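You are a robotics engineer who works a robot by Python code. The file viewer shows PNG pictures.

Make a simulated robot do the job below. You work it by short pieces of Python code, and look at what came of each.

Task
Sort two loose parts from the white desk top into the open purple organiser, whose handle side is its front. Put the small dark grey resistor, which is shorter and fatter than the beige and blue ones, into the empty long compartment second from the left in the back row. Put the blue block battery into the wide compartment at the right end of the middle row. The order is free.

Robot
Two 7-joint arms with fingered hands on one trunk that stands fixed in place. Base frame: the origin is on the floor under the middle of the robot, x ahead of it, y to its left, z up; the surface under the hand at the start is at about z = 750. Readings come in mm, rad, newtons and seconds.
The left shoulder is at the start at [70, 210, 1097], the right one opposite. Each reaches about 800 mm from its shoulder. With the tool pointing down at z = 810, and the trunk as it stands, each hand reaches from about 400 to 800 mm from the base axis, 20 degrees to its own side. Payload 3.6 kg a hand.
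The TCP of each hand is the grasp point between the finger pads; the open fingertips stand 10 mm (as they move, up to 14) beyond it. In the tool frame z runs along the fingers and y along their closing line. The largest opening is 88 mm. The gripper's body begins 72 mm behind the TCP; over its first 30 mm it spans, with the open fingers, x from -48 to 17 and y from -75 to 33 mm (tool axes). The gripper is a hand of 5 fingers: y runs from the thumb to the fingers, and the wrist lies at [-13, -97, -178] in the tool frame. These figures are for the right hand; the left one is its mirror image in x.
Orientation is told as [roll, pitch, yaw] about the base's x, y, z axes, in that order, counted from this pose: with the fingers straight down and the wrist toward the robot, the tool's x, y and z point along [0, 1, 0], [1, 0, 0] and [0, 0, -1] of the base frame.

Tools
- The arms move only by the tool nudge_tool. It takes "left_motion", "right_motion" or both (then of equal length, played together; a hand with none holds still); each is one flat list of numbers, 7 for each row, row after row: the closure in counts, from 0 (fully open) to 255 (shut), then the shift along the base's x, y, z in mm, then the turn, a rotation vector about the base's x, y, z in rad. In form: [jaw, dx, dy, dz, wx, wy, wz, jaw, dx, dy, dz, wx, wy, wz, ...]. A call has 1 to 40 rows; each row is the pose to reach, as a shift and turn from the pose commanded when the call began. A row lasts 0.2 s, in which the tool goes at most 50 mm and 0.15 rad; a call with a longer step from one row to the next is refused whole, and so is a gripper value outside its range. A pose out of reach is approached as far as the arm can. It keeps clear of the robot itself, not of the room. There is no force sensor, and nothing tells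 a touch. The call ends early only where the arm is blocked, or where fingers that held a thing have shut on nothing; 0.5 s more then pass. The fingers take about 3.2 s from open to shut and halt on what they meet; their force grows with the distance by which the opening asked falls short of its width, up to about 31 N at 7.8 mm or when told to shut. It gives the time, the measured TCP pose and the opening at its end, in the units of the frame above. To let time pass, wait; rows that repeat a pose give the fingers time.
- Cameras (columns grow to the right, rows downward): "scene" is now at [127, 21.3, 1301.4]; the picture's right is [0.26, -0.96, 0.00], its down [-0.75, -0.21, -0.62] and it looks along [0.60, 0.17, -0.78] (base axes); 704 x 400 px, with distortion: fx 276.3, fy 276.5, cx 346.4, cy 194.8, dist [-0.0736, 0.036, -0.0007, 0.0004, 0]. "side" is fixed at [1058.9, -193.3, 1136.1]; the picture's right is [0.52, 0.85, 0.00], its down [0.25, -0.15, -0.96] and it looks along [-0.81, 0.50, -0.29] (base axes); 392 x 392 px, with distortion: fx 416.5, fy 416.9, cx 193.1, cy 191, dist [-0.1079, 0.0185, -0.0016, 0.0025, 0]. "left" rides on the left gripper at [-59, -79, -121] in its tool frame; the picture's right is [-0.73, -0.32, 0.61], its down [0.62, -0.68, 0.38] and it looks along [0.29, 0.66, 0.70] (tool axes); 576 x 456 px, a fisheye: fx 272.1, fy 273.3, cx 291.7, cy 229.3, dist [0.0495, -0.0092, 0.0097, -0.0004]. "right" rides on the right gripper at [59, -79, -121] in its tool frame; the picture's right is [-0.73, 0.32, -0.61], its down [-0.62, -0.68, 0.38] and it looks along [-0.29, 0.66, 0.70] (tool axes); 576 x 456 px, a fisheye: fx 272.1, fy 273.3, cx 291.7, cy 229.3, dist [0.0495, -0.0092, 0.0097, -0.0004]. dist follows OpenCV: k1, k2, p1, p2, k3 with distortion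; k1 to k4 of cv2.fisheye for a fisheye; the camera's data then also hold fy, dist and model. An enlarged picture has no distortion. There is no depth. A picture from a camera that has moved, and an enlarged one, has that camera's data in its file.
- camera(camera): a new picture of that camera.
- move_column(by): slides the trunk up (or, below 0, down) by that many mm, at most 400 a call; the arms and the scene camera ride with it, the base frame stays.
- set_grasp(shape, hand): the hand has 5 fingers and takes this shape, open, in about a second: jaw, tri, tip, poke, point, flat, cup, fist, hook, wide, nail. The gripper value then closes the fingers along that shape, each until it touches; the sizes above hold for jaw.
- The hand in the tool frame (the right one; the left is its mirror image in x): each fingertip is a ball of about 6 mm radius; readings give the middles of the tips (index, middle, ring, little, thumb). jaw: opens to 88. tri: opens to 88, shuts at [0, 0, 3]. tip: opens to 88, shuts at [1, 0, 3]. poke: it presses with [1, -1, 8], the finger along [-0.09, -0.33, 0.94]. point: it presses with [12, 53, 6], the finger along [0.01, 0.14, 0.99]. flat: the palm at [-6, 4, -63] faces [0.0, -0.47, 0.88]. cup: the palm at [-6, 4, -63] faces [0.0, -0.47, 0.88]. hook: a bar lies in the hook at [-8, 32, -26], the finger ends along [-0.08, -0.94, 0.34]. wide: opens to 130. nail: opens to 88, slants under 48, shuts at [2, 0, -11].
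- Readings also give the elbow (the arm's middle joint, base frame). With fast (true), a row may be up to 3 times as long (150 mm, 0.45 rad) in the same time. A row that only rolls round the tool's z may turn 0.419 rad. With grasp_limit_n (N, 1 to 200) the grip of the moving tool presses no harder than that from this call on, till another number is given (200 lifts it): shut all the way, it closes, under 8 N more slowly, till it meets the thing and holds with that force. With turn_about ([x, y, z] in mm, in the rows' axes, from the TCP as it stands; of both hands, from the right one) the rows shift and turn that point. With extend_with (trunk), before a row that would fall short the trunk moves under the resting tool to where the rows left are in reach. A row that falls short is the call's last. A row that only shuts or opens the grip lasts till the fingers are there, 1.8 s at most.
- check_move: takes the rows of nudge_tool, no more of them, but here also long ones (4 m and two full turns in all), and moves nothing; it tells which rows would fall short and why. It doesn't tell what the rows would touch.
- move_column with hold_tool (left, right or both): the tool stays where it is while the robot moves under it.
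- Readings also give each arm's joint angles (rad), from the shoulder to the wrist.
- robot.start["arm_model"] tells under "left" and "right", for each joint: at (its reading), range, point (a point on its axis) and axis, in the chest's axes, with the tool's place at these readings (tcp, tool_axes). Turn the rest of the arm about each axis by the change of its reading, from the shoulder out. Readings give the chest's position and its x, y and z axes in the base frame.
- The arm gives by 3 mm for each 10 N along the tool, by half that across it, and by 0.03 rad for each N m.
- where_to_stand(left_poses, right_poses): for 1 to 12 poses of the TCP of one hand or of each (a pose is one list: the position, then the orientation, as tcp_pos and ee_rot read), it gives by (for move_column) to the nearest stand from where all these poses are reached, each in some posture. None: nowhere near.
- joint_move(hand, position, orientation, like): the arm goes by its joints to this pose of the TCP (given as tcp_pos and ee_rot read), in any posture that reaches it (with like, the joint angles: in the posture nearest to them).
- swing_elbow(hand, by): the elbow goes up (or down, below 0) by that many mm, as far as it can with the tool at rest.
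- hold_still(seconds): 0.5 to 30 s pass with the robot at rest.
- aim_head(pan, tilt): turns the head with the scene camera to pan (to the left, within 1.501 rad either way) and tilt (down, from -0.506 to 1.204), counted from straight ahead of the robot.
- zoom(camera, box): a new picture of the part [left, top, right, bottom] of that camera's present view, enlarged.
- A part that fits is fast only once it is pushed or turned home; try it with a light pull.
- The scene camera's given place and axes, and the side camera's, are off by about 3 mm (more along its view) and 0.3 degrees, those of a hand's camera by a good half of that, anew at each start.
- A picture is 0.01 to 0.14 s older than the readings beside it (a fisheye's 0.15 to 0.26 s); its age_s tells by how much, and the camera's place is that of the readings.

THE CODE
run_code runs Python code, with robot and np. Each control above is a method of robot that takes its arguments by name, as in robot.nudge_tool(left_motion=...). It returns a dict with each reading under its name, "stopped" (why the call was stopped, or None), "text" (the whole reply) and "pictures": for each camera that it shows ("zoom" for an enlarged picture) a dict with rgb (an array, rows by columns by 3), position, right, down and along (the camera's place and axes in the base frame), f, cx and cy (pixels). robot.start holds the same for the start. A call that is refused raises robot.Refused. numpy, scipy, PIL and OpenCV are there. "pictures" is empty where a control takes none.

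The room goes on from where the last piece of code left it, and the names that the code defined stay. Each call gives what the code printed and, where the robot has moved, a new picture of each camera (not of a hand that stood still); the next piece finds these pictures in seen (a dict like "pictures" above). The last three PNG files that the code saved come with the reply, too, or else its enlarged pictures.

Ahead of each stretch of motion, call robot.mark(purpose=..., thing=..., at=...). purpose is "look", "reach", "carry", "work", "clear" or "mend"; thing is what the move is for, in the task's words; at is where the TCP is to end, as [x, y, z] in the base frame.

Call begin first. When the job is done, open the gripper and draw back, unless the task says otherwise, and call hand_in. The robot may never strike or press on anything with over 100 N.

Request:
begin()

```text
The code runs in /workdir/runs/start0.
t: 0.0
left_tcp_pos: [606.9, 211.9, 933.1]
left_ee_rot: [-0.001, 0.0, 0.0]
left_width: 87.7
left_shape: jaw
left_fingertips: [[-4.8, 49.1, 2.1], [8.1, 50.2, 2.4], [23.2, 50.0, -0.1], [36.4, 47.5, -16.1], [0.0, -49.4, 1.1]]
left_joint angles: [1.333, 0.82, -1.194, 1.705, 0.956, -1.351, 0.841]
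left_elbow: [293.7, 417.7, 1050.1]
right_tcp_pos: [444.6, 41.8, 1092.4]
right_ee_rot: [0.0, 0.002, 0.003]
right_width: 87.7
right_shape: jaw
right_fingertips: [[4.8, 49.4, 2.0], [-8.6, 50.3, 2.8], [-23.9, 50.0, 0.5], [-36.4, 47.4, -16.7], [-0.4, -50.6, 1.3]]
right_joint angles: [2.297, 0.26, -1.733, 1.869, 1.602, -1.412, 1.6]
right_elbow: [301.7, -258.6, 1295.8]
trunk travel left (down, up): [-632.0, 308.0]
chest position: [4.2, 0.4, 1096.4]
chest axes: [[1.0, 0.0004, -0.003], [-0.0004, 1.0, -0.0009], [0.003, 0.0009, 1.0]]
head pan, tilt: [0.267, 0.894]
at 0 s; pictures: scene, right, left, side
```

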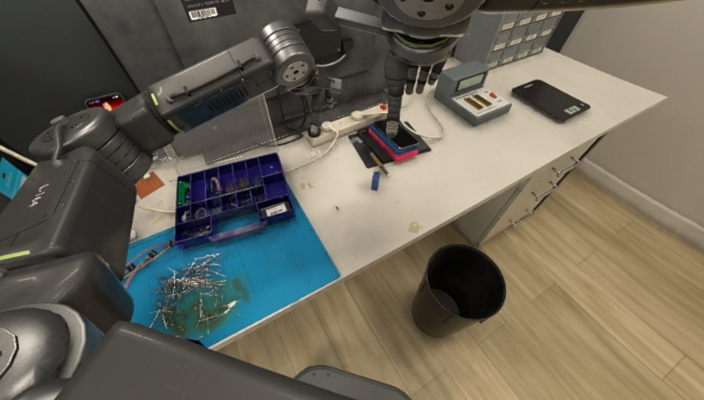

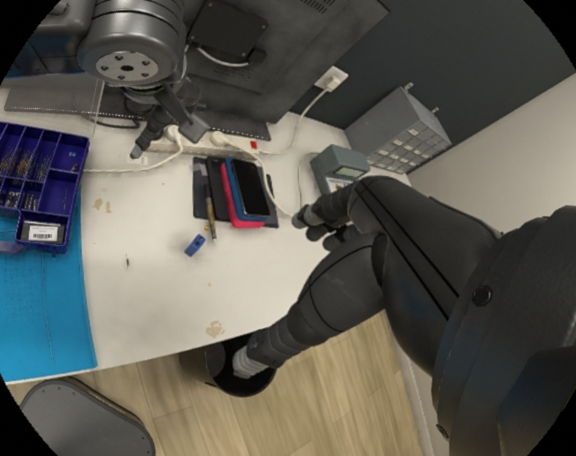

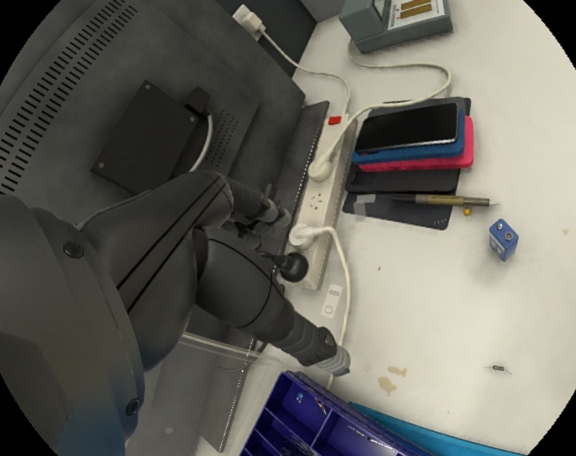

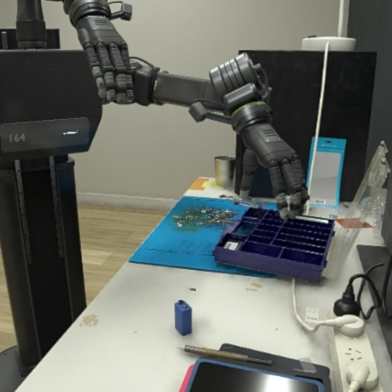

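```python
from PIL import Image
import cv2
S=robot.start
print(S.keys())
for k,p in S['pictures'].items():
    print(k,{a:(b if a!='rgb' else b.shape) for a,b in p.items()})
print(S['arm_model'])
z1=robot.zoom(camera='scene',box=[160,140,310,260])
z2=robot.zoom(camera='scene',box=[310,160,400,230])
z3=robot.zoom(camera='side',box=[200,190,350,300])
for z in (z1,z2,z3):
    p=z['pictures']['zoom'];print({a:(b if a!='rgb' else b.shape) for a,b in p.items()})
```

```text
dict_keys(['stopped', 'text', 't', 'left_tcp_pos', 'left_ee_rot', 'left_width', 'left_shape', 'left_fingertips', 'left_joint angles', 'left_elbow', 'right_tcp_pos', 'right_ee_rot', 'right_width', 'right_shape', 'right_fingertips', 'right_joint angles', 'right_elbow', 'trunk travel left (down, up)', 'chest position', 'chest axes', 'head pan, tilt', 'pictures', 'arm_model'])
scene {'position': array([ 127. ,   21.3, 1301.4]), 'right': array([ 2.647e-01, -9.643e-01,  1.000e-04]), 'down': array([-0.7535, -0.2069, -0.624 ]), 'along': array([ 0.6018,  0.1651, -0.7814]), 'f': 276.3, 'cx': 346.4, 'cy': 194.8, 'fy': 276.5, 'dist': array([-0.0736,  0.036 , -0.0007,  0.0004,  0.    ]), 'model': 'radial', 'age_s': 0.038, 'rgb': (400, 704, 3)}
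right {'position': array([ 364.8,  100.7, 1213.8]), 'right': array([ 0.3242, -0.7257,  0.6069]), 'down': array([-0.6812, -0.6242, -0.3826]), 'along': array([ 0.6564, -0.2894, -0.6967]), 'f': 272.1, 'cx': 291.7, 'cy': 229.3, 'fy': 273.3, 'dist': array([ 0.0495, -0.0092,  0.0097, -0.0004]), 'model': 'fisheye', 'age_s': 0.221, 'rgb': (456, 576, 3)}
left {'position': array([ 528.4,  153.5, 1054.1]), 'right': array([-0.3238, -0.7269, -0.6055]), 'down': array([-0.6831,  0.6224, -0.382 ]), 'along': array([ 0.6547,  0.29  , -0.6981]), 'f': 272.1, 'cx': 291.7, 'cy': 229.3, 'fy': 273.3, 'dist': array([ 0.0495, -0.0092,  0.0097, -0.0004]), 'model': 'fisheye', 'age_s': 0.193, 'rgb': (456, 576, 3)}
side {'position': array([1058.9, -193.3, 1136.1]), 'right': array([0.5228, 0.8524, 0.    ]), 'down': array([ 0.2508, -0.1538, -0.9557]), 'along': array([-0.8147,  0.4997, -0.2942]), 'f': 416.5, 'cx': 193.1, 'cy': 191.0, 'fy': 416.9, 'dist': array([-0.1079,  0.0185, -0.0016,  0.0025,  0.    ]), 'model': 'radial', 'age_s': 0.045, 'rgb': (392, 392, 3)}
{'left': {'at': [1.33396, 0.81996, -1.19346, 1.70571, 0.95696, -1.35071, 0.84073], 'range': [[-1.15192, 2.96706], [-0.40143, 2.56563], [-2.56563, 2.56563], [0.03491, 2.51327], [-2.86234, 2.86234], [-1.41372, 1.41372], [-3.00197, 3.00197]], 'point': [[66.7, 141.3, 0.5], [66.7, 209.3, 0.5], [127.8, 276.6, -13.9], [292.0, 415.1, -41.9], [374.7, 366.0, -25.2], [503.6, 222.0, 18.4], [536.9, 222.1, -25.4]], 'axis': [[0.0, -1.0, -0.0009], [0.2316, -0.0009, 0.9728], [-0.6637, -0.7313, 0.1574], [0.0468, -0.2505, -0.967], [-0.6505, 0.727, -0.2198], [-0.5927, -0.6669, -0.4516], [-0.6055, -0.0009, 0.7959]], 'slides': [False, False, False, False, False, False, False], 'tcp': [601.3, 209.6, -159.0], 'tool_axes': [[-0.0005, 1.0, 0.0007], [1.0, 0.0005, 0.0046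], [0.0046, 0.0007, -1.0]]}, 'right': {'at': [2.29685, 0.2597, -1.73241, 1.86855, 1.60221, -1.41232, 1.59959], 'range': [[-1.15192, 2.96706], [-0.40143, 2.56563], [-2.56563, 2.56563], [0.03491, 2.51327], [-2.86234, 2.86234], [-1.41372, 1.41372], [-3.00197, 3.00197]], 'point': [[66.7, -143.4, 0.2], [66.7, -211.3, 0.2], [133.1, -235.0, 59.4], [296.5, -262.5, 199.0], [325.7, -169.5, 204.2], [339.9, 26.0, 176.2], [373.3, 26.1, 132.5]], 'axis': [[0.0, -1.0, -0.0009], [0.6662, 0.0007, -0.7458], [0.7208, -0.2574, 0.6436], [-0.6267, 0.1547, 0.7638], [0.0717, 0.9874, -0.1412], [0.7953, 0.0288, 0.6055], [0.6057, 0.0021, -0.7957]], 'slides': [False, False, False, False, False, False, False], 'tcp': [437.7, 39.0, -1.1], 'tool_axes': [[-0.0012, 1.0, 0.0017], [1.0, 0.0012, 0.0049], [0.0049, 0.0017, -1.0]]}}
{'position': array([ 127. ,   21.3, 1301.4]), 'right': array([ 2.647e-01, -9.643e-01,  1.000e-04]), 'down': array([-0.7535, -0.2069, -0.624 ]), 'along': array([ 0.6018,  0.1651, -0.7814]), 'f': 886.8, 'cx': 718.9, 'cy': 180.6, 'age_s': 0.038, 'rgb': (397, 704, 3)}
{'position': array([ 127. ,   21.3, 1301.4]), 'right': array([ 2.647e-01, -9.643e-01,  1.000e-04]), 'down': array([-0.7535, -0.2069, -0.624 ]), 'along': array([ 0.6018,  0.1651, -0.7814]), 'f': 1562.0, 'cx': 303.1, 'cy': 197.1, 'age_s': 0.038, 'rgb': (397, 704, 3)}
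{'position': array([1058.9, -193.3, 1136.1]), 'right': array([0.5228, 0.8524, 0.    ]), 'down': array([ 0.2508, -0.1538, -0.9557]), 'along': array([-0.8147,  0.4997, -0.2942]), 'f': 1065.3, 'cx': -17.7, 'cy': 54.6, 'age_s': 0.045, 'rgb': (392, 392, 3)}
at 0 s; pictures: 002_zoom.png, 003_zoom.png, 004_zoom.png
```

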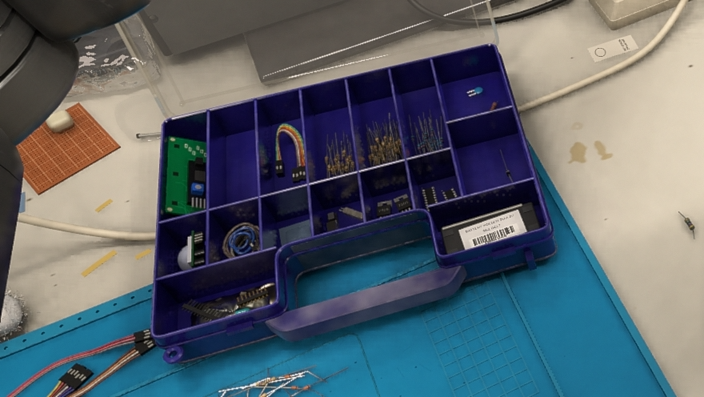

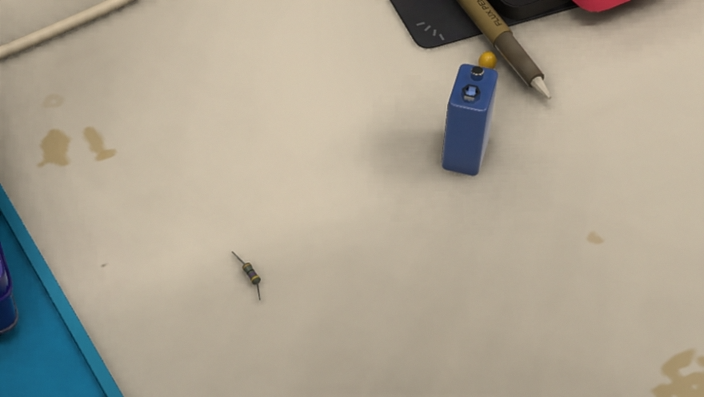

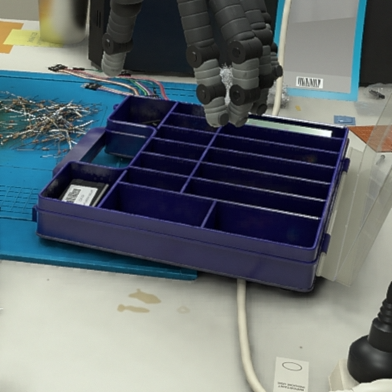

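```python
def ray(p,u,v):
    m=p.get('model')
    fx=p['f'];fy=p.get('fy',fx)
    K=np.array([[fx,0,p['cx']],[0,fy,p['cy']],[0,0,1.]])
    pt=np.array([[[u,v]]],float)
    if m=='fisheye': xy=cv2.fisheye.undistortPoints(pt,K,np.array(p['dist'],float))[0,0]
    elif m=='radial': xy=cv2.undistortPoints(pt,K,np.array(p['dist'],float))[0,0]
    else: xy=np.array([(u-p['cx'])/fx,(v-p['cy'])/fy])
    d=xy[0]*p['right']+xy[1]*p['down']+p['along']
    return np.array(p['position'],float),d/np.linalg.norm(d)
def onz(p,u,v,z):
    o,d=ray(p,u,v);return o+d*(z-o[2])/d[2]
def tri(*obs):
    A=np.zeros((3,3));b=np.zeros(3);rs=[ray(*o) for o in obs]
    for o,d in rs:
        M=np.eye(3)-np.outer(d,d);A+=M;b+=M@o
    X=np.linalg.solve(A,b)
    return X.round(1),[round(float(np.linalg.norm(np.cross(X-o,d))),1) for o,d in rs]
def proj(p,X):
    X=np.atleast_2d(np.array(X,float))-p['position']
    c=np.stack([X@p['right'],X@p['down'],X@p['along']],1)
    fx=p['f'];fy=p.get('fy',fx);K=np.array([[fx,0,p['cx']],[0,fy,p['cy']],[0,0,1.]])
    m=p.get('model')
    if m=='fisheye': return cv2.fisheye.projectPoints(c[:,None],np.zeros(3),np.zeros(3),K,np.array(p['dist'],float))[0][:,0]
    return cv2.projectPoints(c,np.zeros(3),np.zeros(3),K,np.array(p['dist'],float) if m=='radial' else None)[0][:,0]
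def Z(cam,box): return robot.zoom(camera=cam,box=box)['pictures']['zoom']
def save(p,name,s=1):
    im=Image.fromarray(p['rgb']); 
    if s!=1: im=im.resize((int(im.width*s),int(im.height*s)),Image.LANCZOS)
    im.save(name)
A1=z1['pictures']['zoom'];A2=z2['pictures']['zoom'];A3=z3['pictures']['zoom']
B1=Z('left',[465,200,545,280]);B2=Z('left',[460,335,540,400]);B3=Z('side',[155,275,220,340])
```

```text
at 0 s; pictures: 005_zoom.png, 006_zoom.png, 007_zoom.png
```

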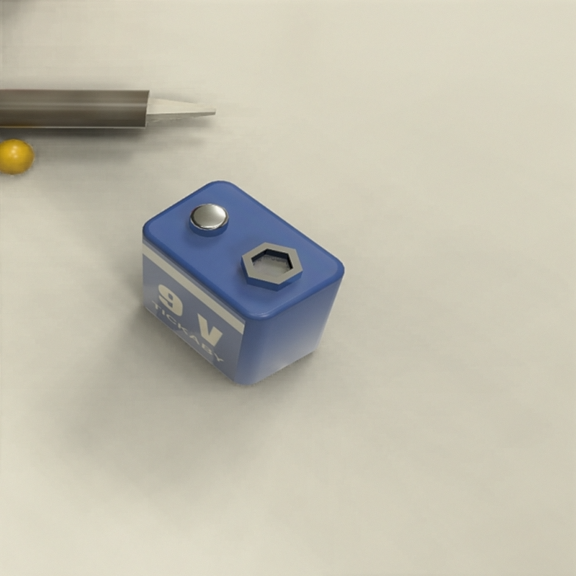

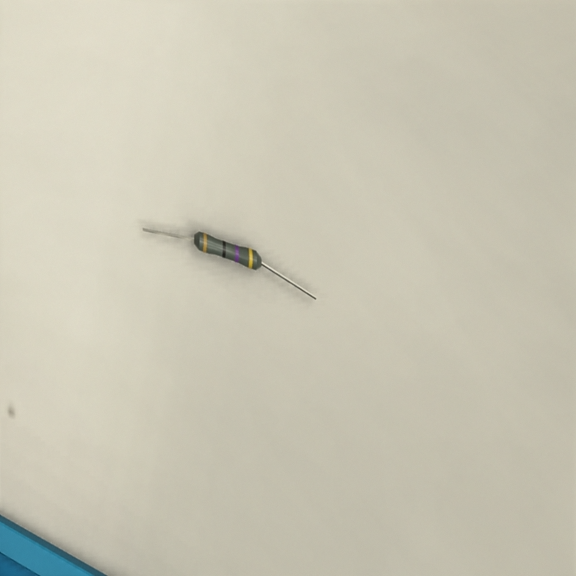

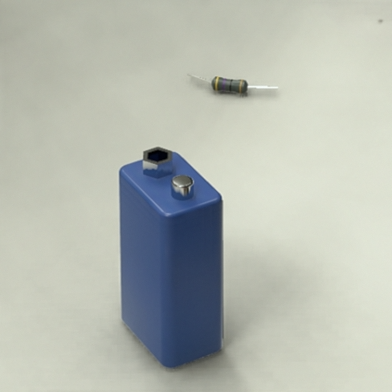

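```python
print('res',tri((B2,228,250),(B3,229,86),(A2,251,273)))
print('res',tri((B2,228,250),(B3,229,86)))
print('round term',tri((B1,209,215),(B3,182,181),(A2,478,70)))
print('hex term',tri((B1,272,263),(B3,157,155),(A2,471,91)))
for z in (750,752):
  print([onz(B2,*q,z).round(1) for q in [(143,229),(195,239),(228,250),(261,262),(316,299)]])
  print([onz(A2,*q,z).round(1) for q in [(233,251),(246,264),(251,273),(257,283),(260,299)]])
  print([onz(B3,*q,z).round(1) for q in [(278,88),(248,87),(229,86),(211,84),(189,75)]])
C1=Z('right',[0,115,110,265]);C2=Z('left',[235,355,445,456]);C3=Z('scene',[235,145,305,225])
```

```text
res (array([503. , 148. , 752.2]), [0.7, 0.7, 0.3])
res (array([502.6, 148.2, 751.7]), [0.6, 0.6])
round term (array([603.3,  72.9, 798.7]), [1.2, 0.6, 0.7])
hex term (array([590.2,  73.3, 798.8]), [1.2, 0.6, 0.7])
[array([511.9, 160.5, 750. ]), array([506.7, 152.7, 750. ]), array([502.8, 148.7, 750. ]), array([498.9, 145. , 750. ]), array([490.4, 141.5, 750. ])]
[array([514.3, 159.5, 750. ]), array([509., 152., 750.]), array([504.9, 148.5, 750. ]), array([500.5, 144.4, 750. ]), array([492.8, 140.8, 750. ])]
[array([508.6, 161.3, 750. ]), array([503.4, 153.8, 750. ]), array([499.8, 149.2, 750. ]), array([496. , 145.1, 750. ]), array([487.9, 142.1, 750. ])]
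[array([512. , 160.4, 752. ]), array([506.8, 152.7, 752. ]), array([503. , 148.7, 752. ]), array([499.1, 145. , 752. ]), array([490.6, 141.6, 752. ])]
[array([512.9, 159. , 752. ]), array([507.6, 151.5, 752. ]), array([503.6, 148. , 752. ]), array([499.2, 144. , 752. ]), array([491.4, 140.4, 752. ])]
[array([511.5, 159.4, 752. ]), array([506.2, 152. , 752. ]), array([502.7, 147.4, 752. ]), array([498.9, 143.4, 752. ]), array([490.9, 140.4, 752. ])]
at 0 s; pictures: 008_zoom.png, 009_zoom.png, 010_zoom.png
```

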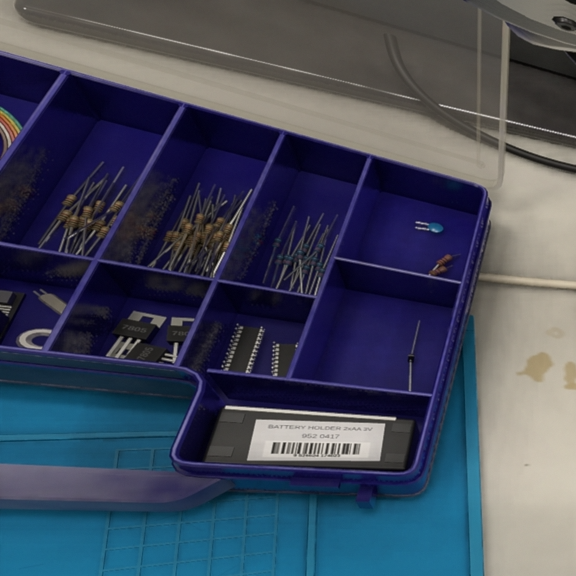

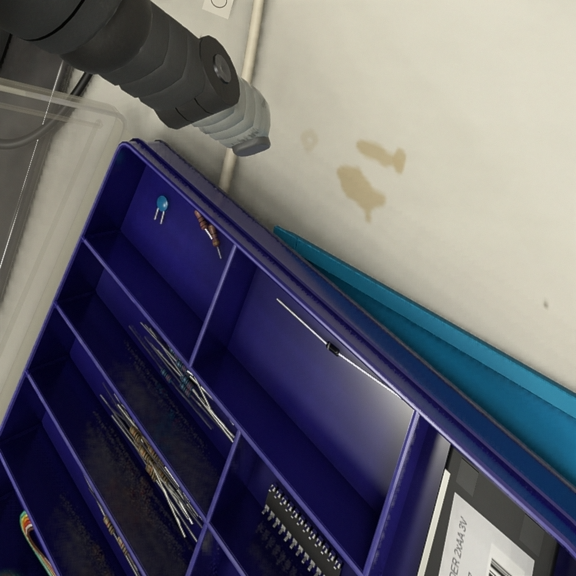

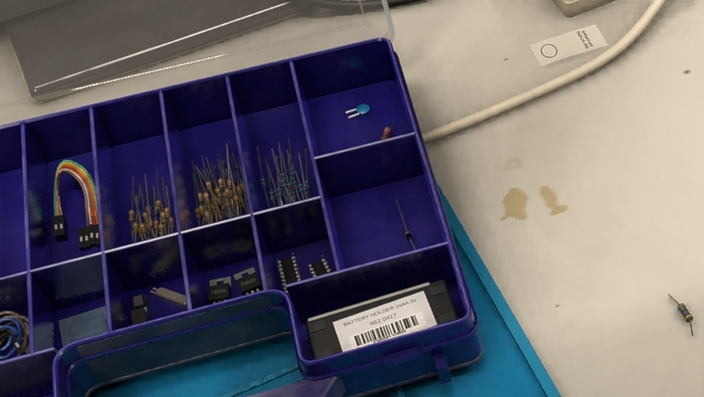

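```python
bl=tri((C1,335,259),(C2,191,369),(C3,315,156));br=tri((C1,463,282),(C2,236,243),(C3,415,135))
fr=tri((C1,432,396),(C2,417,409),(C3,449,244));fl=tri((C1,291,377),(C2,366,571),(C3,339,269))
print(bl,br,fr,fl)
print('corner',tri((C1,487,188),(C2,124,143),(C3,389,39)))
print('diode',tri((C1,412,358),(C2,333,348),(C3,408,236)))
print('cap',tri((C1,436,228),(C2,162,202),(C3,363,108)))
print(proj(A3,[bl[0],br[0],fr[0],fl[0]]))
D1=Z('scene',[170,160,230,220]);D2=Z('side',[255,200,340,250]);D3=Z('right',[170,220,220,270])
```

```text
(array([516.8, 344.6, 796. ]), [1.8, 0.9, 0.9]) (array([548.6, 305.4, 791.2]), [1.3, 0.9, 0.5]) (array([484.5, 260.3, 792.3]), [1.0, 1.2, 0.4]) (array([455.7, 302.5, 793.7]), [0.7, 0.4, 1.1])
corner (array([608.6, 346.5, 794.8]), [1.1, 1.0, 0.6])
diode (array([503.9, 294.8, 764.3]), [1.3, 0.8, 0.5])
cap (array([580.9, 355.3, 764.7]), [1.9, 1.1, 0.9])
[[212.44315009 194.37910597]
 [202.34434448 228.26137914]
 [ 97.89962673 208.21078827]
 [118.35168254 181.04791439]]
at 0 s; pictures: 011_zoom.png, 012_zoom.png, 013_zoom.png
```

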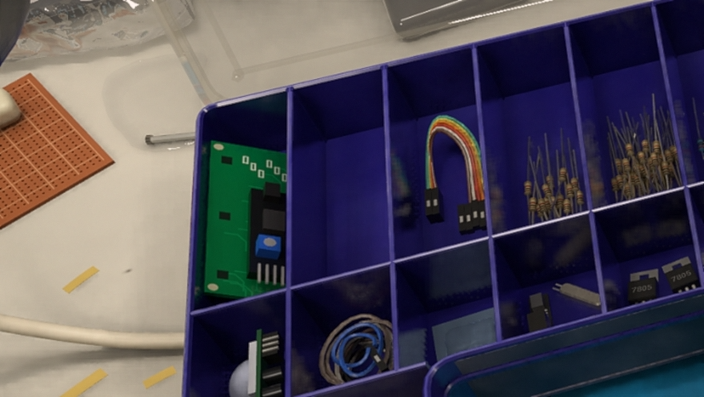

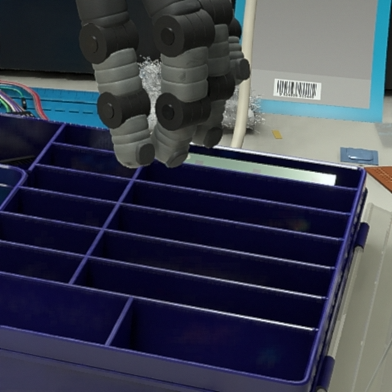

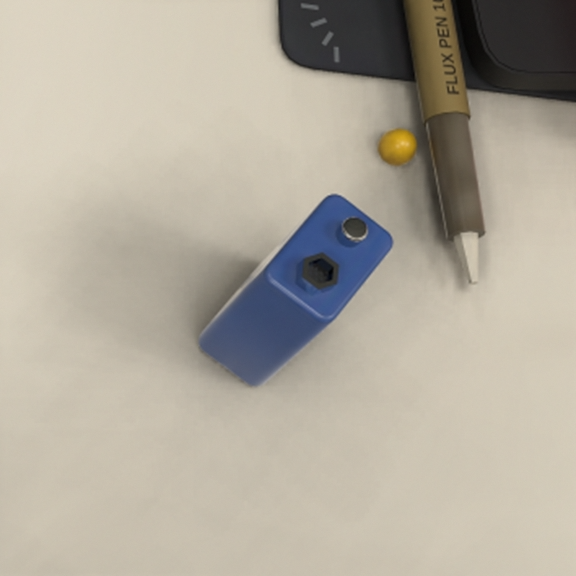

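```python
for z in (793,796,799):
    P=[onz(D1,*q,z).round(1) for q in [(290,88),(385,66),(392,262),(288,289)]]
    print(z,P,np.mean(P,0)); print(proj(D2,P).round(0).tolist())
print(tri((D1,385,66),(D2,353,213)),tri((D1,475,44),(D2,346,239)),tri((D1,566,23),(D2,338,268)),tri((D1,655,3),(D2,329,298)))
print(tri((D1,490,236),(D2,119,203)),tri((D1,590,211),(D2,104,228)),tri((D1,392,262),(D2,134,178)))
print('bat top',[onz(B1,*q,795.5).round(1) for q in [(138,230),(219,176),(350,267),(252,324)]])
print('bat top',[onz(D3,*q,795.5).round(1) for q in [(331,190),(398,238),(331,324),(264,276)]])
print(tri((B1,209,215),(B3,182,181),(A2,478,70),(D3,354,229)),tri((B1,272,263),(B3,157,155),(A2,471,91),(D3,321,270)))
print(tri((B1,14,156),(D3,397,146),(A2,487,60)), tri((B1,215,112),(D3,474,282),(A2,549,96)))
```

```text
793 [array([480.8, 533.3, 793. ]), array([501. , 504.4, 793. ]), array([416.1, 445.5, 793. ]), array([395.6, 474.2, 793. ])] [448.375 489.35  793.   ]
[[358.0, 183.0], [350.0, 208.0], [135.0, 177.0], [148.0, 154.0]]
796 [array([478.7, 530.3, 796. ]), array([498.8, 501.5, 796. ]), array([414.4, 443. , 796. ]), array([394. , 471.5, 796. ])] [446.475 486.575 796.   ]
[[351.0, 178.0], [343.0, 202.0], [129.0, 171.0], [143.0, 148.0]]
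799 [array([476.6, 527.2, 799. ]), array([496.6, 498.7, 799. ]), array([412.7, 440.5, 799. ]), array([392.4, 468.8, 799. ])] [444.575 483.8   799.   ]
[[344.0, 172.0], [336.0, 196.0], [124.0, 165.0], [137.0, 143.0]]
(array([502.2, 505.8, 790.9]), [0.5, 0.5]) (array([522.2, 477.8, 791. ]), [0.6, 0.6]) (array([542.6, 449. , 790.8]), [0.6, 0.6]) (array([562.7, 420.1, 790.9]), [0.4, 0.4])
(array([435.8, 417.3, 792.2]), [1.0, 1.0]) (array([456.2, 388.5, 792.5]), [0.6, 0.6]) (array([416. , 445.3, 792.6]), [0.4, 0.4])
bat top [array([609.1,  83.1, 795.5]), array([609.4,  66.3, 795.5]), array([584. ,  66.3, 795.5]), array([584.1,  83.9, 795.5])]
bat top [array([606.9,  81.1, 795.5]), array([607.3,  64. , 795.5]), array([581.9,  64.3, 795.5]), array([581.8,  80.8, 795.5])]
(array([602.7,  72.8, 798.3]), [1.4, 0.4, 1.1, 1.4]) (array([589.8,  73.2, 798.6]), [1.3, 0.4, 0.8, 1.0])
(array([654. ,  74.2, 751.9]), [1.1, 1.5, 1.2]) (array([634.1,  41.2, 756.5]), [1.3, 1.6, 1.4])
at 0 s; pictures: none, as the robot has not moved
```

```python
from scipy.spatial.transform import Rotation as R
p0=np.array(S['left_tcp_pos'])
def chk(seq):
    rows=[]
    for (x,y,z,yaw) in seq: rows+= [0,*(np.array([x,y,z])-p0),0,0,np.radians(yaw)]
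    r=robot.check_move(left_motion=[float(a) for a in rows]);print(r['text'])
chk([(596,74,850,-90),(596,74,785,-90),(596,74,850,-90),(496,311,850,-55),(496,311,800,-55),(496,311,850,-55),(503,148,820,-45),(503,148,750,-45),(503,148,830,-45),(445,487,830,0),(445,487,770,0)])
chk([(596,74,850,0),(596,74,785,0),(596,74,850,0),(496,311,850,35),(496,311,800,35),(496,311,850,35),(503,148,820,-45),(503,148,750,-45),(503,148,830,-45),(445,487,830,35),(445,487,770,35)])
E1=Z('side',[190,40,392,300]);E2=Z('scene',[100,60,330,260])
```

```text
every row is in reach
left fingertips at the last pose, as now bent (base frame): [[493.0, 481.0, 769.0], [494.0, 495.0, 768.0], [494.0, 509.0, 771.0], [492.0, 522.0, 787.0], [394.0, 486.0, 770.0]]
every row is in reach
left fingertips at the last pose, as now bent (base frame): [[487.0, 510.0, 769.0], [480.0, 522.0, 768.0], [472.0, 533.0, 771.0], [463.0, 543.0, 787.0], [403.0, 457.0, 770.0]]
at 0 s; pictures: scene, side, 016_zoom.png, 017_zoom.png
```

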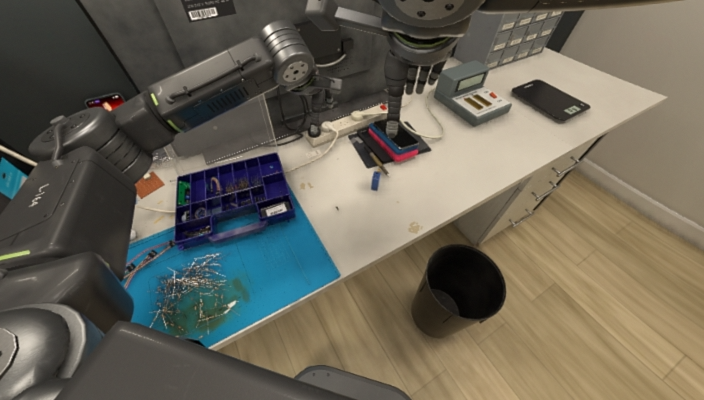

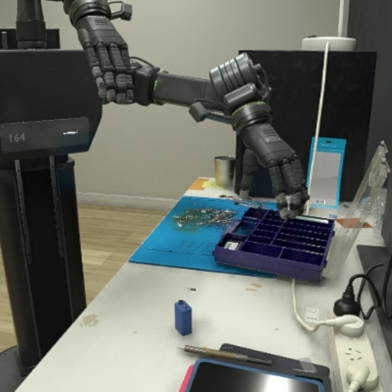

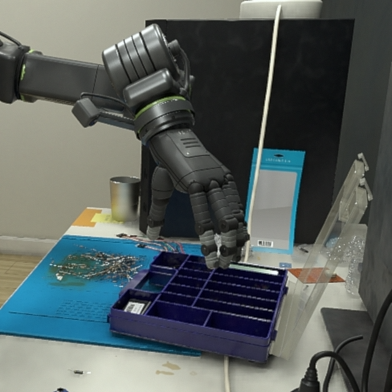

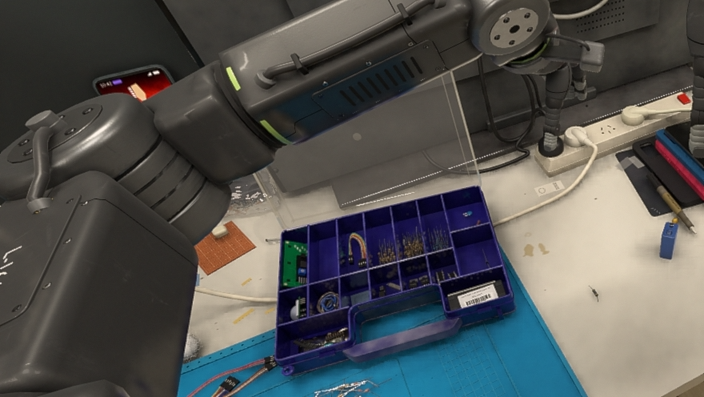

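```python
ang=np.radians(34.8);U=np.array([np.cos(ang),np.sin(ang),0]);V=np.array([-np.sin(ang),np.cos(ang),0]);OB=np.array([501.4,303.3,0])
def uv(P,O=OB): P=np.array(P,float)-O; return np.array([P@U,P@V,P[2]]).round(1)
e=tri((C1,419,320),(C2,277,300),(C3,396,199));print(e,uv(e[0]))
print([uv(x[0]) for x in (bl,br,fr,fl)])
print('floor corners',[uv(onz(C2,*q,763)) for q in [(255,268),(226,347),(379,512),(333,348),(410,405)]])
print('rim corners',[uv(onz(C2,*q,792.5)) for q in [(236,243),(191,369),(366,571),(417,409)]])
robot.mark(purpose='reach',thing='blue block battery',at=[594.5,73.5,790])
r=robot.set_grasp(shape='tri',hand='left');print(r['text'])
```

```text
(array([525. , 311.1, 764.6]), [1.2, 0.9, 0.3]) [ 23.8  -7.1 764.6]
[array([ 36.2,  25.1, 796. ]), array([ 40. , -25.2, 791.2]), array([-38.4, -25.7, 792.3]), array([-38. ,  25.4, 793.7])]
floor corners [array([ 39. ,  -9.4, 763. ]), array([ 38.5,  26.8, 763. ]), array([-33.5,  25.8, 763. ]), array([ -2. ,  -7.1, 763. ]), array([-32.3, -11.4, 763. ])]
rim corners [array([ 39.9, -24.9, 792.5]), array([ 38.4,  27.9, 792.5]), array([-38.1,  25.7, 792.5]), array([-37.6, -24.9, 792.5])]
t: 0.9
left_tcp_pos: [607.2, 211.5, 933.2]
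left_ee_rot: [-0.001, 0.0, 0.0]
left_width: 86.2
left_shape: tri
left_fingertips: [[-7.1, 49.2, 2.4], [6.8, 50.1, 3.4], [21.1, -5.3, -42.4], [30.9, -7.9, -46.5], [0.0, -49.4, 1.1]]
left_joint angles: [1.335, 0.819, -1.194, 1.703, 0.958, -1.351, 0.84]
left_elbow: [293.7, 417.7, 1050.1]
right_tcp_pos: [444.5, 41.9, 1092.4]
right_ee_rot: [-0.002, 0.002, 0.003]
right_width: 87.7
right_shape: jaw
right_fingertips: [[4.8, 49.4, 2.0], [-8.6, 50.3, 2.8], [-23.9, 50.0, 0.5], [-36.4, 47.4, -16.7], [-0.4, -50.6, 1.3]]
right_joint angles: [2.297, 0.258, -1.731, 1.868, 1.602, -1.414, 1.599]
right_elbow: [301.7, -258.6, 1295.8]
trunk travel left (down, up): [-632.0, 308.0]
chest position: [4.1, 0.4, 1096.4]
chest axes: [[1.0, -0.0001, -0.003], [0.0001, 1.0, -0.0009], [0.003, 0.0009, 1.0]]
head pan, tilt: [0.267, 0.894]
at 1 s; pictures: scene, side
```

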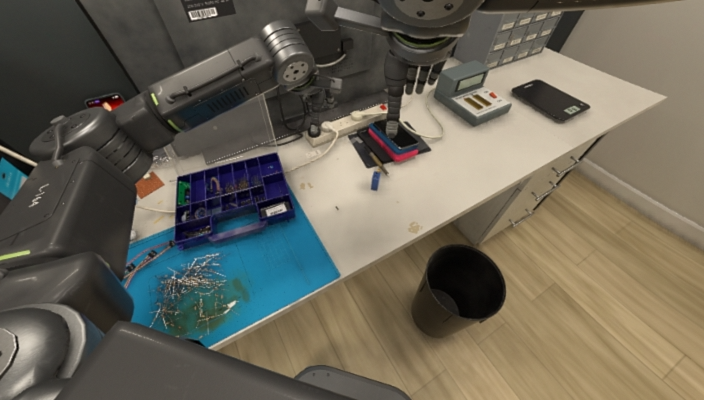

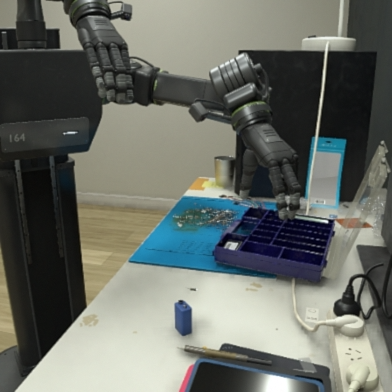

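```python
cmd={'p':np.array([607.0,211.7,933.1]),'R':R.identity(),'j':0.}
def yawR(d): return R.from_euler('z',d,degrees=True)
def ease(n,a=0.25):
    t=np.linspace(0,1,n*20+1);v=np.minimum(1,np.minimum(t,1-t)/a);s=np.cumsum(v);s=(s-s[0])/(s[-1]-s[0]);return s[20::20]
def rows_of(poses):
    rows=[]
    for j,p,Rr in poses: rows+=[float(j),*map(float,np.array(p)-cmd['p']),*map(float,(Rr*cmd['R'].inv()).as_rotvec())]
    return rows
def show(r):
    print({k:r[k] for k in ('stopped','t','left_tcp_pos','left_ee_rot','left_width','left_fingertips','left_joint angles','left_elbow','chest position')})
def play(poses,**kw):
    r=robot.nudge_tool(left_motion=rows_of(poses),**kw)
    j,p,Rr=poses[-1];cmd.update(p=np.array(p,float),R=Rr,j=j);show(r)
    if r['stopped']: print(r['text'])
    return r
def seg(p,Rr=None,j=None,n=5,via=None,frm=None):
    j0,p0,R0=frm if frm else (cmd['j'],cmd['p'],cmd['R'])
    p0=np.array(p0,float);p=np.array(p,float);Rr=R0 if Rr is None else Rr;j=j0 if j is None else j
    w=(Rr*R0.inv()).as_rotvec();out=[]
    for s in ease(n):
        pts=[p0]+[np.array(v,float) for v in (via or [])]+[p]
        while len(pts)>1: pts=[a+(b-a)*s for a,b in zip(pts,pts[1:])]
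        out.append((j0+(j-j0)*s,pts[0],R.from_rotvec(w*s)*R0))
    return out
P=seg([596.3,74,822],yawR(-90),130,n=15,via=[[598,85,890]])
print(robot.check_move(left_motion=rows_of(P))['text'])
r=play(P)
```

```text
every row is in reach
left fingertips at the last pose, as now bent (base frame): [[588.0, 24.0, 821.0], [602.0, 23.0, 820.0], [616.0, 79.0, 865.0], [626.0, 81.0, 870.0], [595.0, 123.0, 822.0]]
{'stopped': None, 't': 5.4, 'left_tcp_pos': [597.0, 74.4, 823.4], 'left_ee_rot': [-0.003, -0.002, -1.568], 'left_width': 42.9, 'left_fingertips': [[-7.0, 27.8, 2.7], [7.7, 28.0, 3.3], [21.2, -5.7, -47.0], [29.5, -7.4, -51.7], [0.3, -29.8, 3.2]], 'left_joint angles': [1.244, 0.419, -1.26, 1.061, 1.785, -1.227, -1.072], 'left_elbow': [346.4, 308.6, 1010.1], 'chest position': [3.5, 0.7, 1098.3]}
at 5 s; pictures: scene, left, side
```

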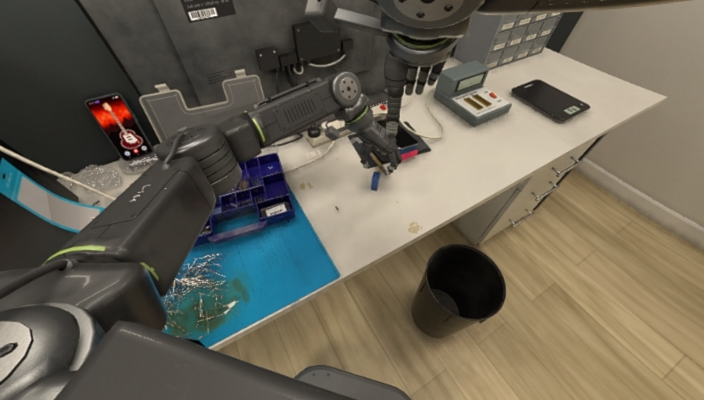

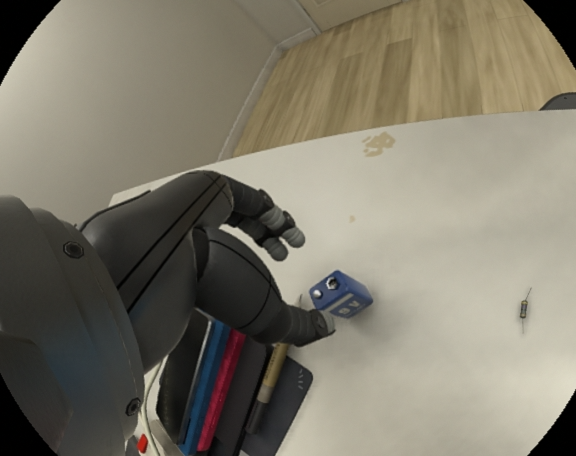

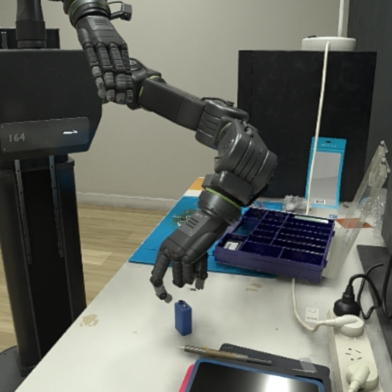

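```python
F1=Z('left',[260,220,390,350]);F2=Z('left',[495,280,555,340]);F3=Z('side',[140,260,220,340])
print(proj(F1,[[602.7,72.8,798.3],[589.8,73.2,798.6]]), proj(F2,[[503,148,752]]))
def Rtool(r): return R.from_euler('xyz',r['left_ee_rot']).as_matrix()@np.array([[0,1,0],[1,0,0],[0,0,-1.]])
def tips(r): return np.array(r['left_tcp_pos'])+np.array(r['left_fingertips'])@Rtool(r).T
print(tips(r).round(1));print(proj(F1,tips(r)).round(0));print(proj(F3,tips(r)).round(0))
```

```text
[[233.855027   308.86165512]
 [297.44271287 264.26680651]] [[218.91985581 265.35077854]]
[[590.1  46.6 820.8]
 [604.8  46.4 820.1]
 [618.3  80.3 870.3]
 [626.6  82.  875. ]
 [597.2 104.2 820.1]]
[[ 152.   90.]
 [  87.  147.]
 [-200.  304.]
 [-282.  350.]
 [ 268.  462.]]
[[125. 160.]
 [148. 185.]
 [270.  21.]
 [291.  16.]
 [299. 121.]]
at 5 s; pictures: 024_zoom.png, 025_zoom.png, 026_zoom.png
```

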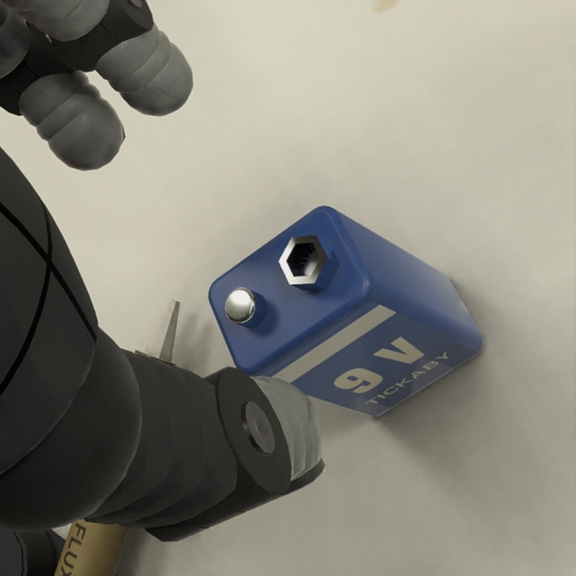

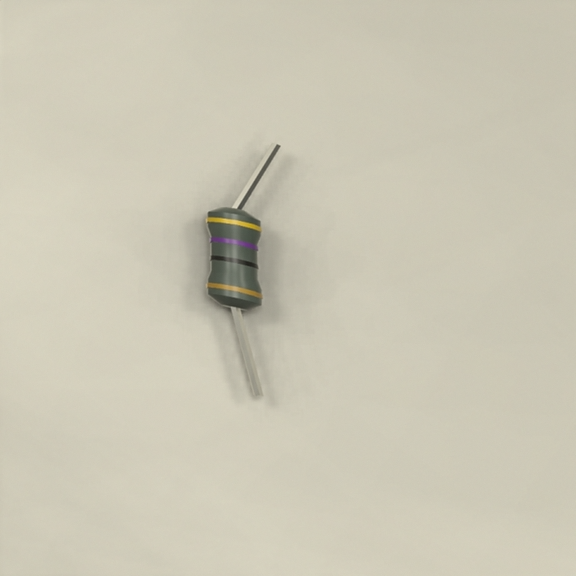

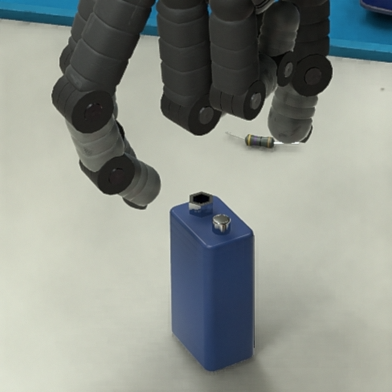

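```python
rF=r
robot.mark(purpose='reach',thing='blue block battery',at=[596,72.7,789])
P=seg([596,72.7,789],j=160,n=5)
P+=[(255,P[-1][1],P[-1][2])]
r=play(P,grasp_limit_n=10)
G1=Z('left',[240,220,370,350]);G3=Z('side',[140,260,220,340]);print(tips(r).round(1))
```

```text
{'stopped': None, 't': 8.6, 'left_tcp_pos': [594.7, 71.5, 790.3], 'left_ee_rot': [-0.003, -0.002, -1.568], 'left_width': 13.3, 'left_fingertips': [[-7.8, 12.3, 2.9], [7.1, 12.8, 3.3], [21.6, -5.7, -50.4], [30.6, -7.3, -55.6], [0.2, -13.1, 1.9]], 'left_joint angles': [1.192, 0.396, -1.258, 1.016, 1.768, -1.192, -1.122], 'left_elbow': [345.8, 303.3, 995.0], 'chest position': [3.6, 0.7, 1098.3]}
[[586.9  59.2 787.4]
 [601.8  58.7 787. ]
 [616.4  77.4 840.6]
 [625.4  79.  845.8]
 [594.9  84.6 788.4]]
at 9 s; pictures: scene, left, side, 028_zoom.png, 029_zoom.png
```

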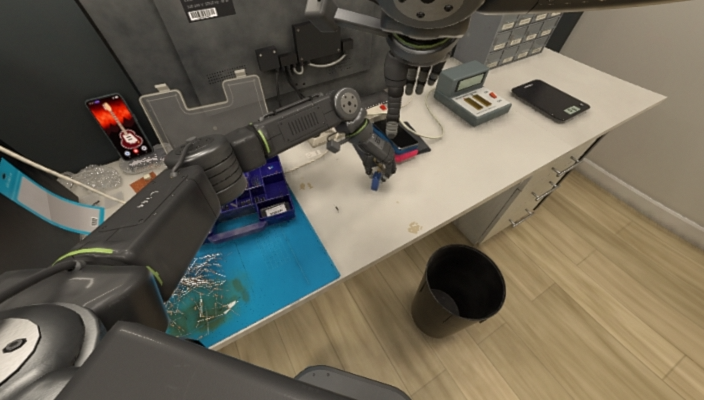

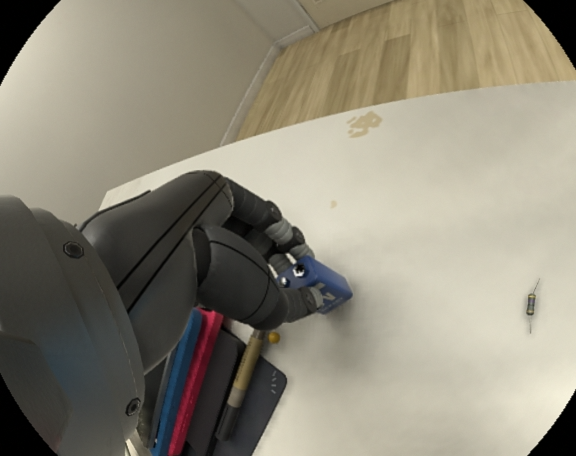

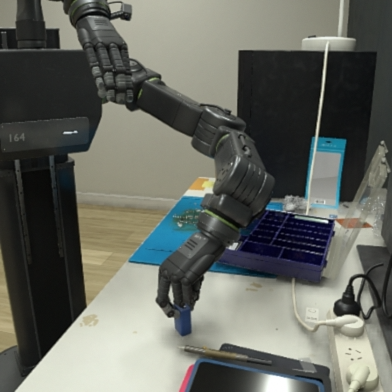

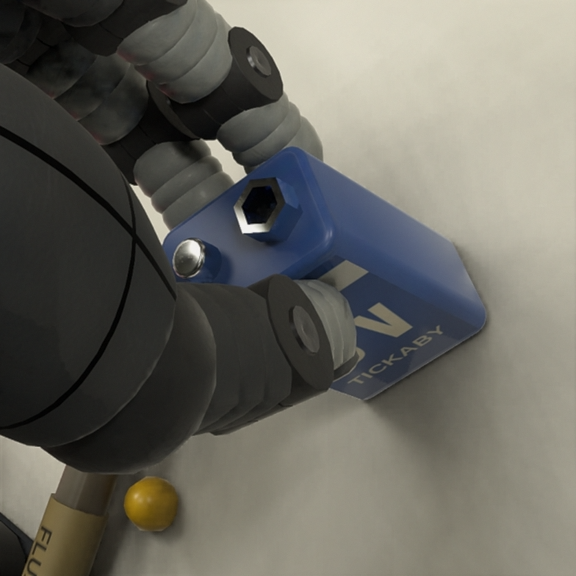

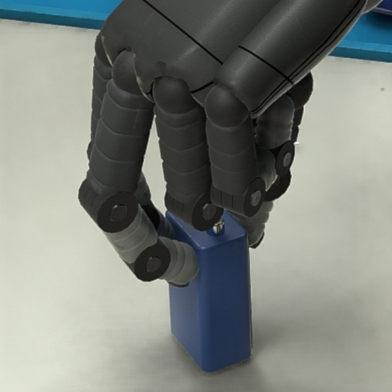

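```python
rG=r;G2=Z('left',[500,275,560,335]);save(G2,'G2.png')
print([onz(G1,*q,798.4).round(1) for q in [(188,258),(260,206)]],[onz(G1,*q,750).round(1) for q in [(490,325),(364,402),(452,241)]])
robot.mark(purpose='carry',thing='blue block battery',at=[498,311.5,803])
P=seg([498,311.5,848],yawR(-55.2),n=14,via=[[596,72.7,875],[570,130,880],[500,305,880]])
print(np.array([p for j,p,_ in P]).round(0))
r=play(P)
H1=Z('left',[240,200,420,380]);H3=Z('side',[200,190,320,310]);print(tips(r).round(1))
save(H1,'H1.png',1.5);save(H3,'H3.png',2)
```

```text
[array([602.4,  71.1, 798.4]), array([589.4,  71.7, 798.4])] [array([584.1,  81.6, 750. ]), array([608.9,  80.3, 750. ]), array([582.8,  66.3, 750. ])]
[[596.  73. 794.]
 [596.  74. 807.]
 [593.  78. 825.]
 [588.  91. 844.]
 [580. 110. 857.]
 [569. 136. 866.]
 [556. 168. 871.]
 [541. 203. 873.]
 [527. 238. 871.]
 [514. 271. 867.]
 [504. 296. 861.]
 [500. 307. 854.]
 [498. 311. 850.]
 [498. 312. 848.]]
{'stopped': 'stopped in row 12 (left hand): the held thing left the tool; the commanded pose is now the measured one', 't': 11.3, 'left_tcp_pos': [502.6, 297.3, 860.7], 'left_ee_rot': [-0.002, -0.005, -1.023], 'left_width': 0.0, 'left_fingertips': [[-7.3, 3.1, 3.0], [6.6, 3.8, 3.4], [20.6, -4.7, -46.1], [29.9, -7.1, -51.5], [0.1, -4.2, 3.5]], 'left_joint angles': [1.105, 1.241, -1.175, 1.738, 1.803, -1.009, -0.67], 'left_elbow': [186.6, 492.0, 1049.1], 'chest position': [2.0, 1.1, 1095.5]}
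t: 11.3
left_tcp_pos: [502.6, 297.3, 860.7]
left_ee_rot: [-0.002, -0.005, -1.023]
left_width: 0.0
left_shape: tri
left_fingertips: [[-7.3, 3.1, 3.0], [6.6, 3.8, 3.4], [20.6, -4.7, -46.1], [29.9, -7.1, -51.5], [0.1, -4.2, 3.5]]
left_joint angles: [1.105, 1.241, -1.175, 1.738, 1.803, -1.009, -0.67]
left_elbow: [186.6, 492.0, 1049.1]
right_tcp_pos: [444.2, 42.2, 1092.4]
right_ee_rot: [-0.002, 0.002, 0.003]
right_width: 87.7
right_shape: jaw
right_fingertips: [[4.8, 49.4, 2.0], [-8.6, 50.3, 2.8], [-23.9, 50.0, 0.5], [-36.4, 47.4, -16.7], [-0.4, -50.6, 1.3]]
right_joint angles: [2.295, 0.26, -1.731, 1.866, 1.604, -1.412, 1.595]
right_elbow: [300.8, -260.2, 1297.3]
left joints allow a turn about the tool's z of: [0.698, -1.396]
trunk travel left (down, up): [-632.0, 308.0]
chest position: [2.0, 1.1, 1095.5]
chest axes: [[1.0, -0.0001, -0.0023], [0.0001, 1.0, -0.0016], [0.0023, 0.0016, 1.0]]
head pan, tilt: [0.267, 0.894]
stopped in row 12 (left hand): the held thing left the tool; the commanded pose is now the measured one
[[498.  290.8 857.7]
 [510.2 297.5 857.3]
 [517.7 312.3 906.7]
 [524.4 319.2 912.1]
 [500.5 300.9 857.2]]
at 11 s; pictures: scene, left, side, G2.png, H1.png, H3.png
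```

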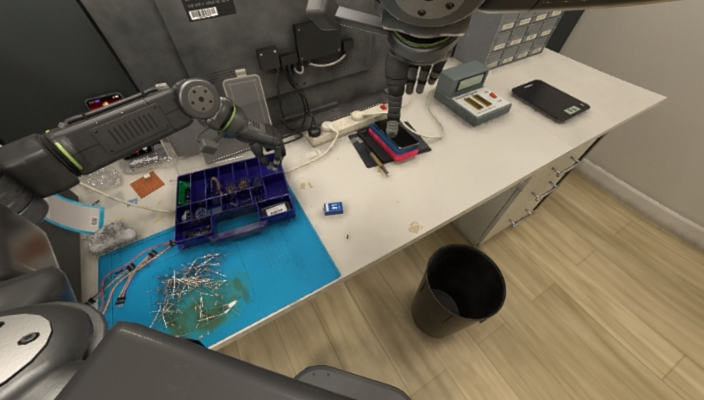

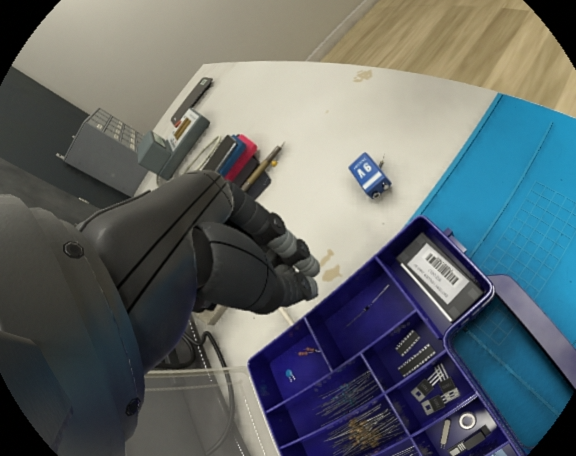

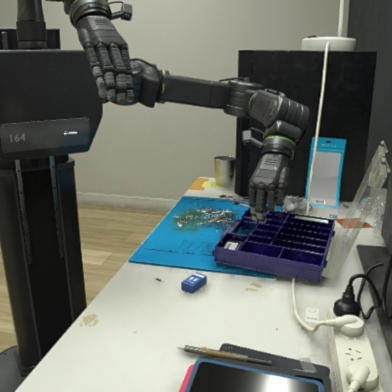

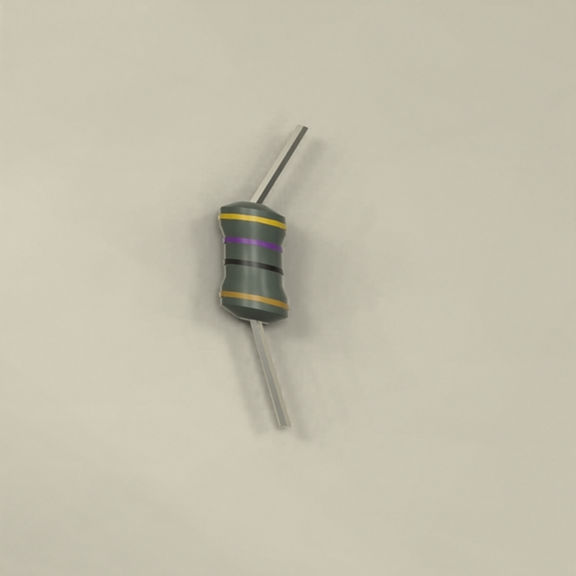

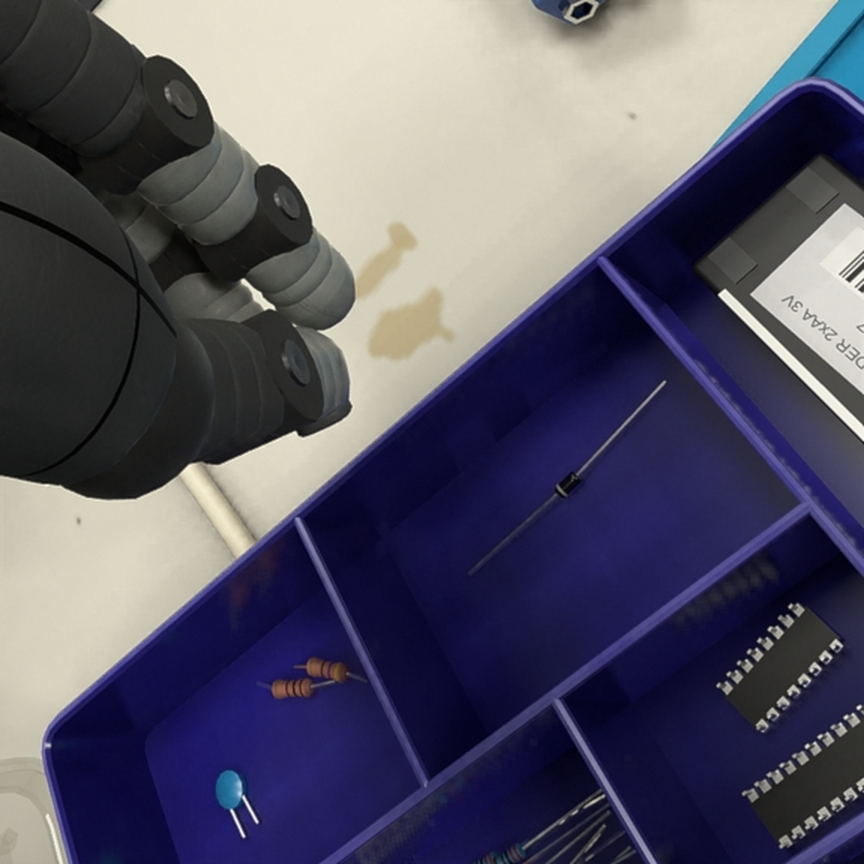

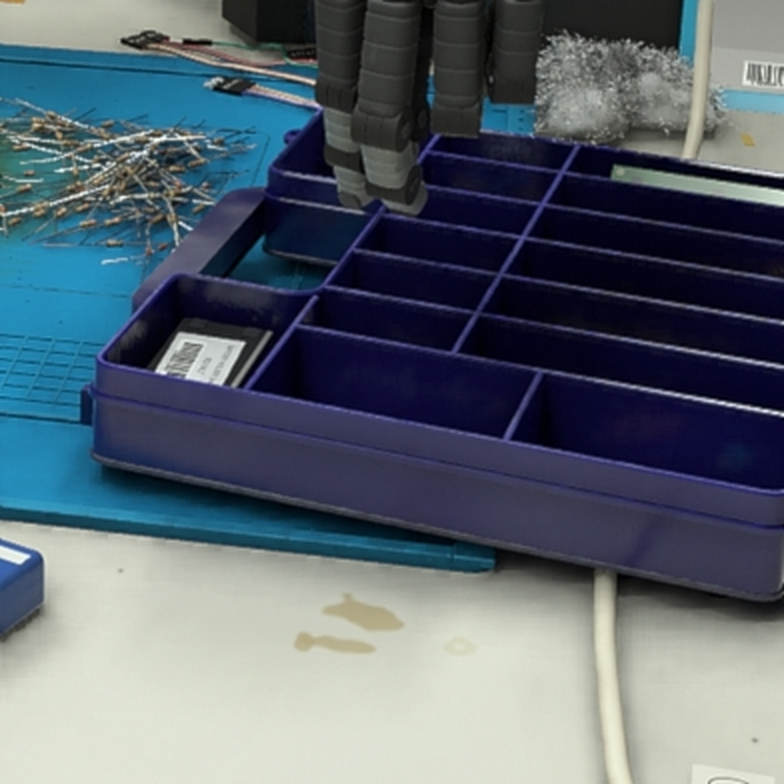

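```python
rH=r
cmd.update(p=np.array(r['left_tcp_pos']),R=R.from_euler('xyz',r['left_ee_rot']),j=255)
I1=Z('left',[335,140,405,210]);I2=Z('scene',[305,190,375,250]);I3=Z('side',[148,250,218,320])
save(I1,'I1.png',1);save(I2,'I2.png',1);save(I3,'I3.png',2)
```

```text
at 14 s; pictures: I1.png, I2.png, I3.png
```

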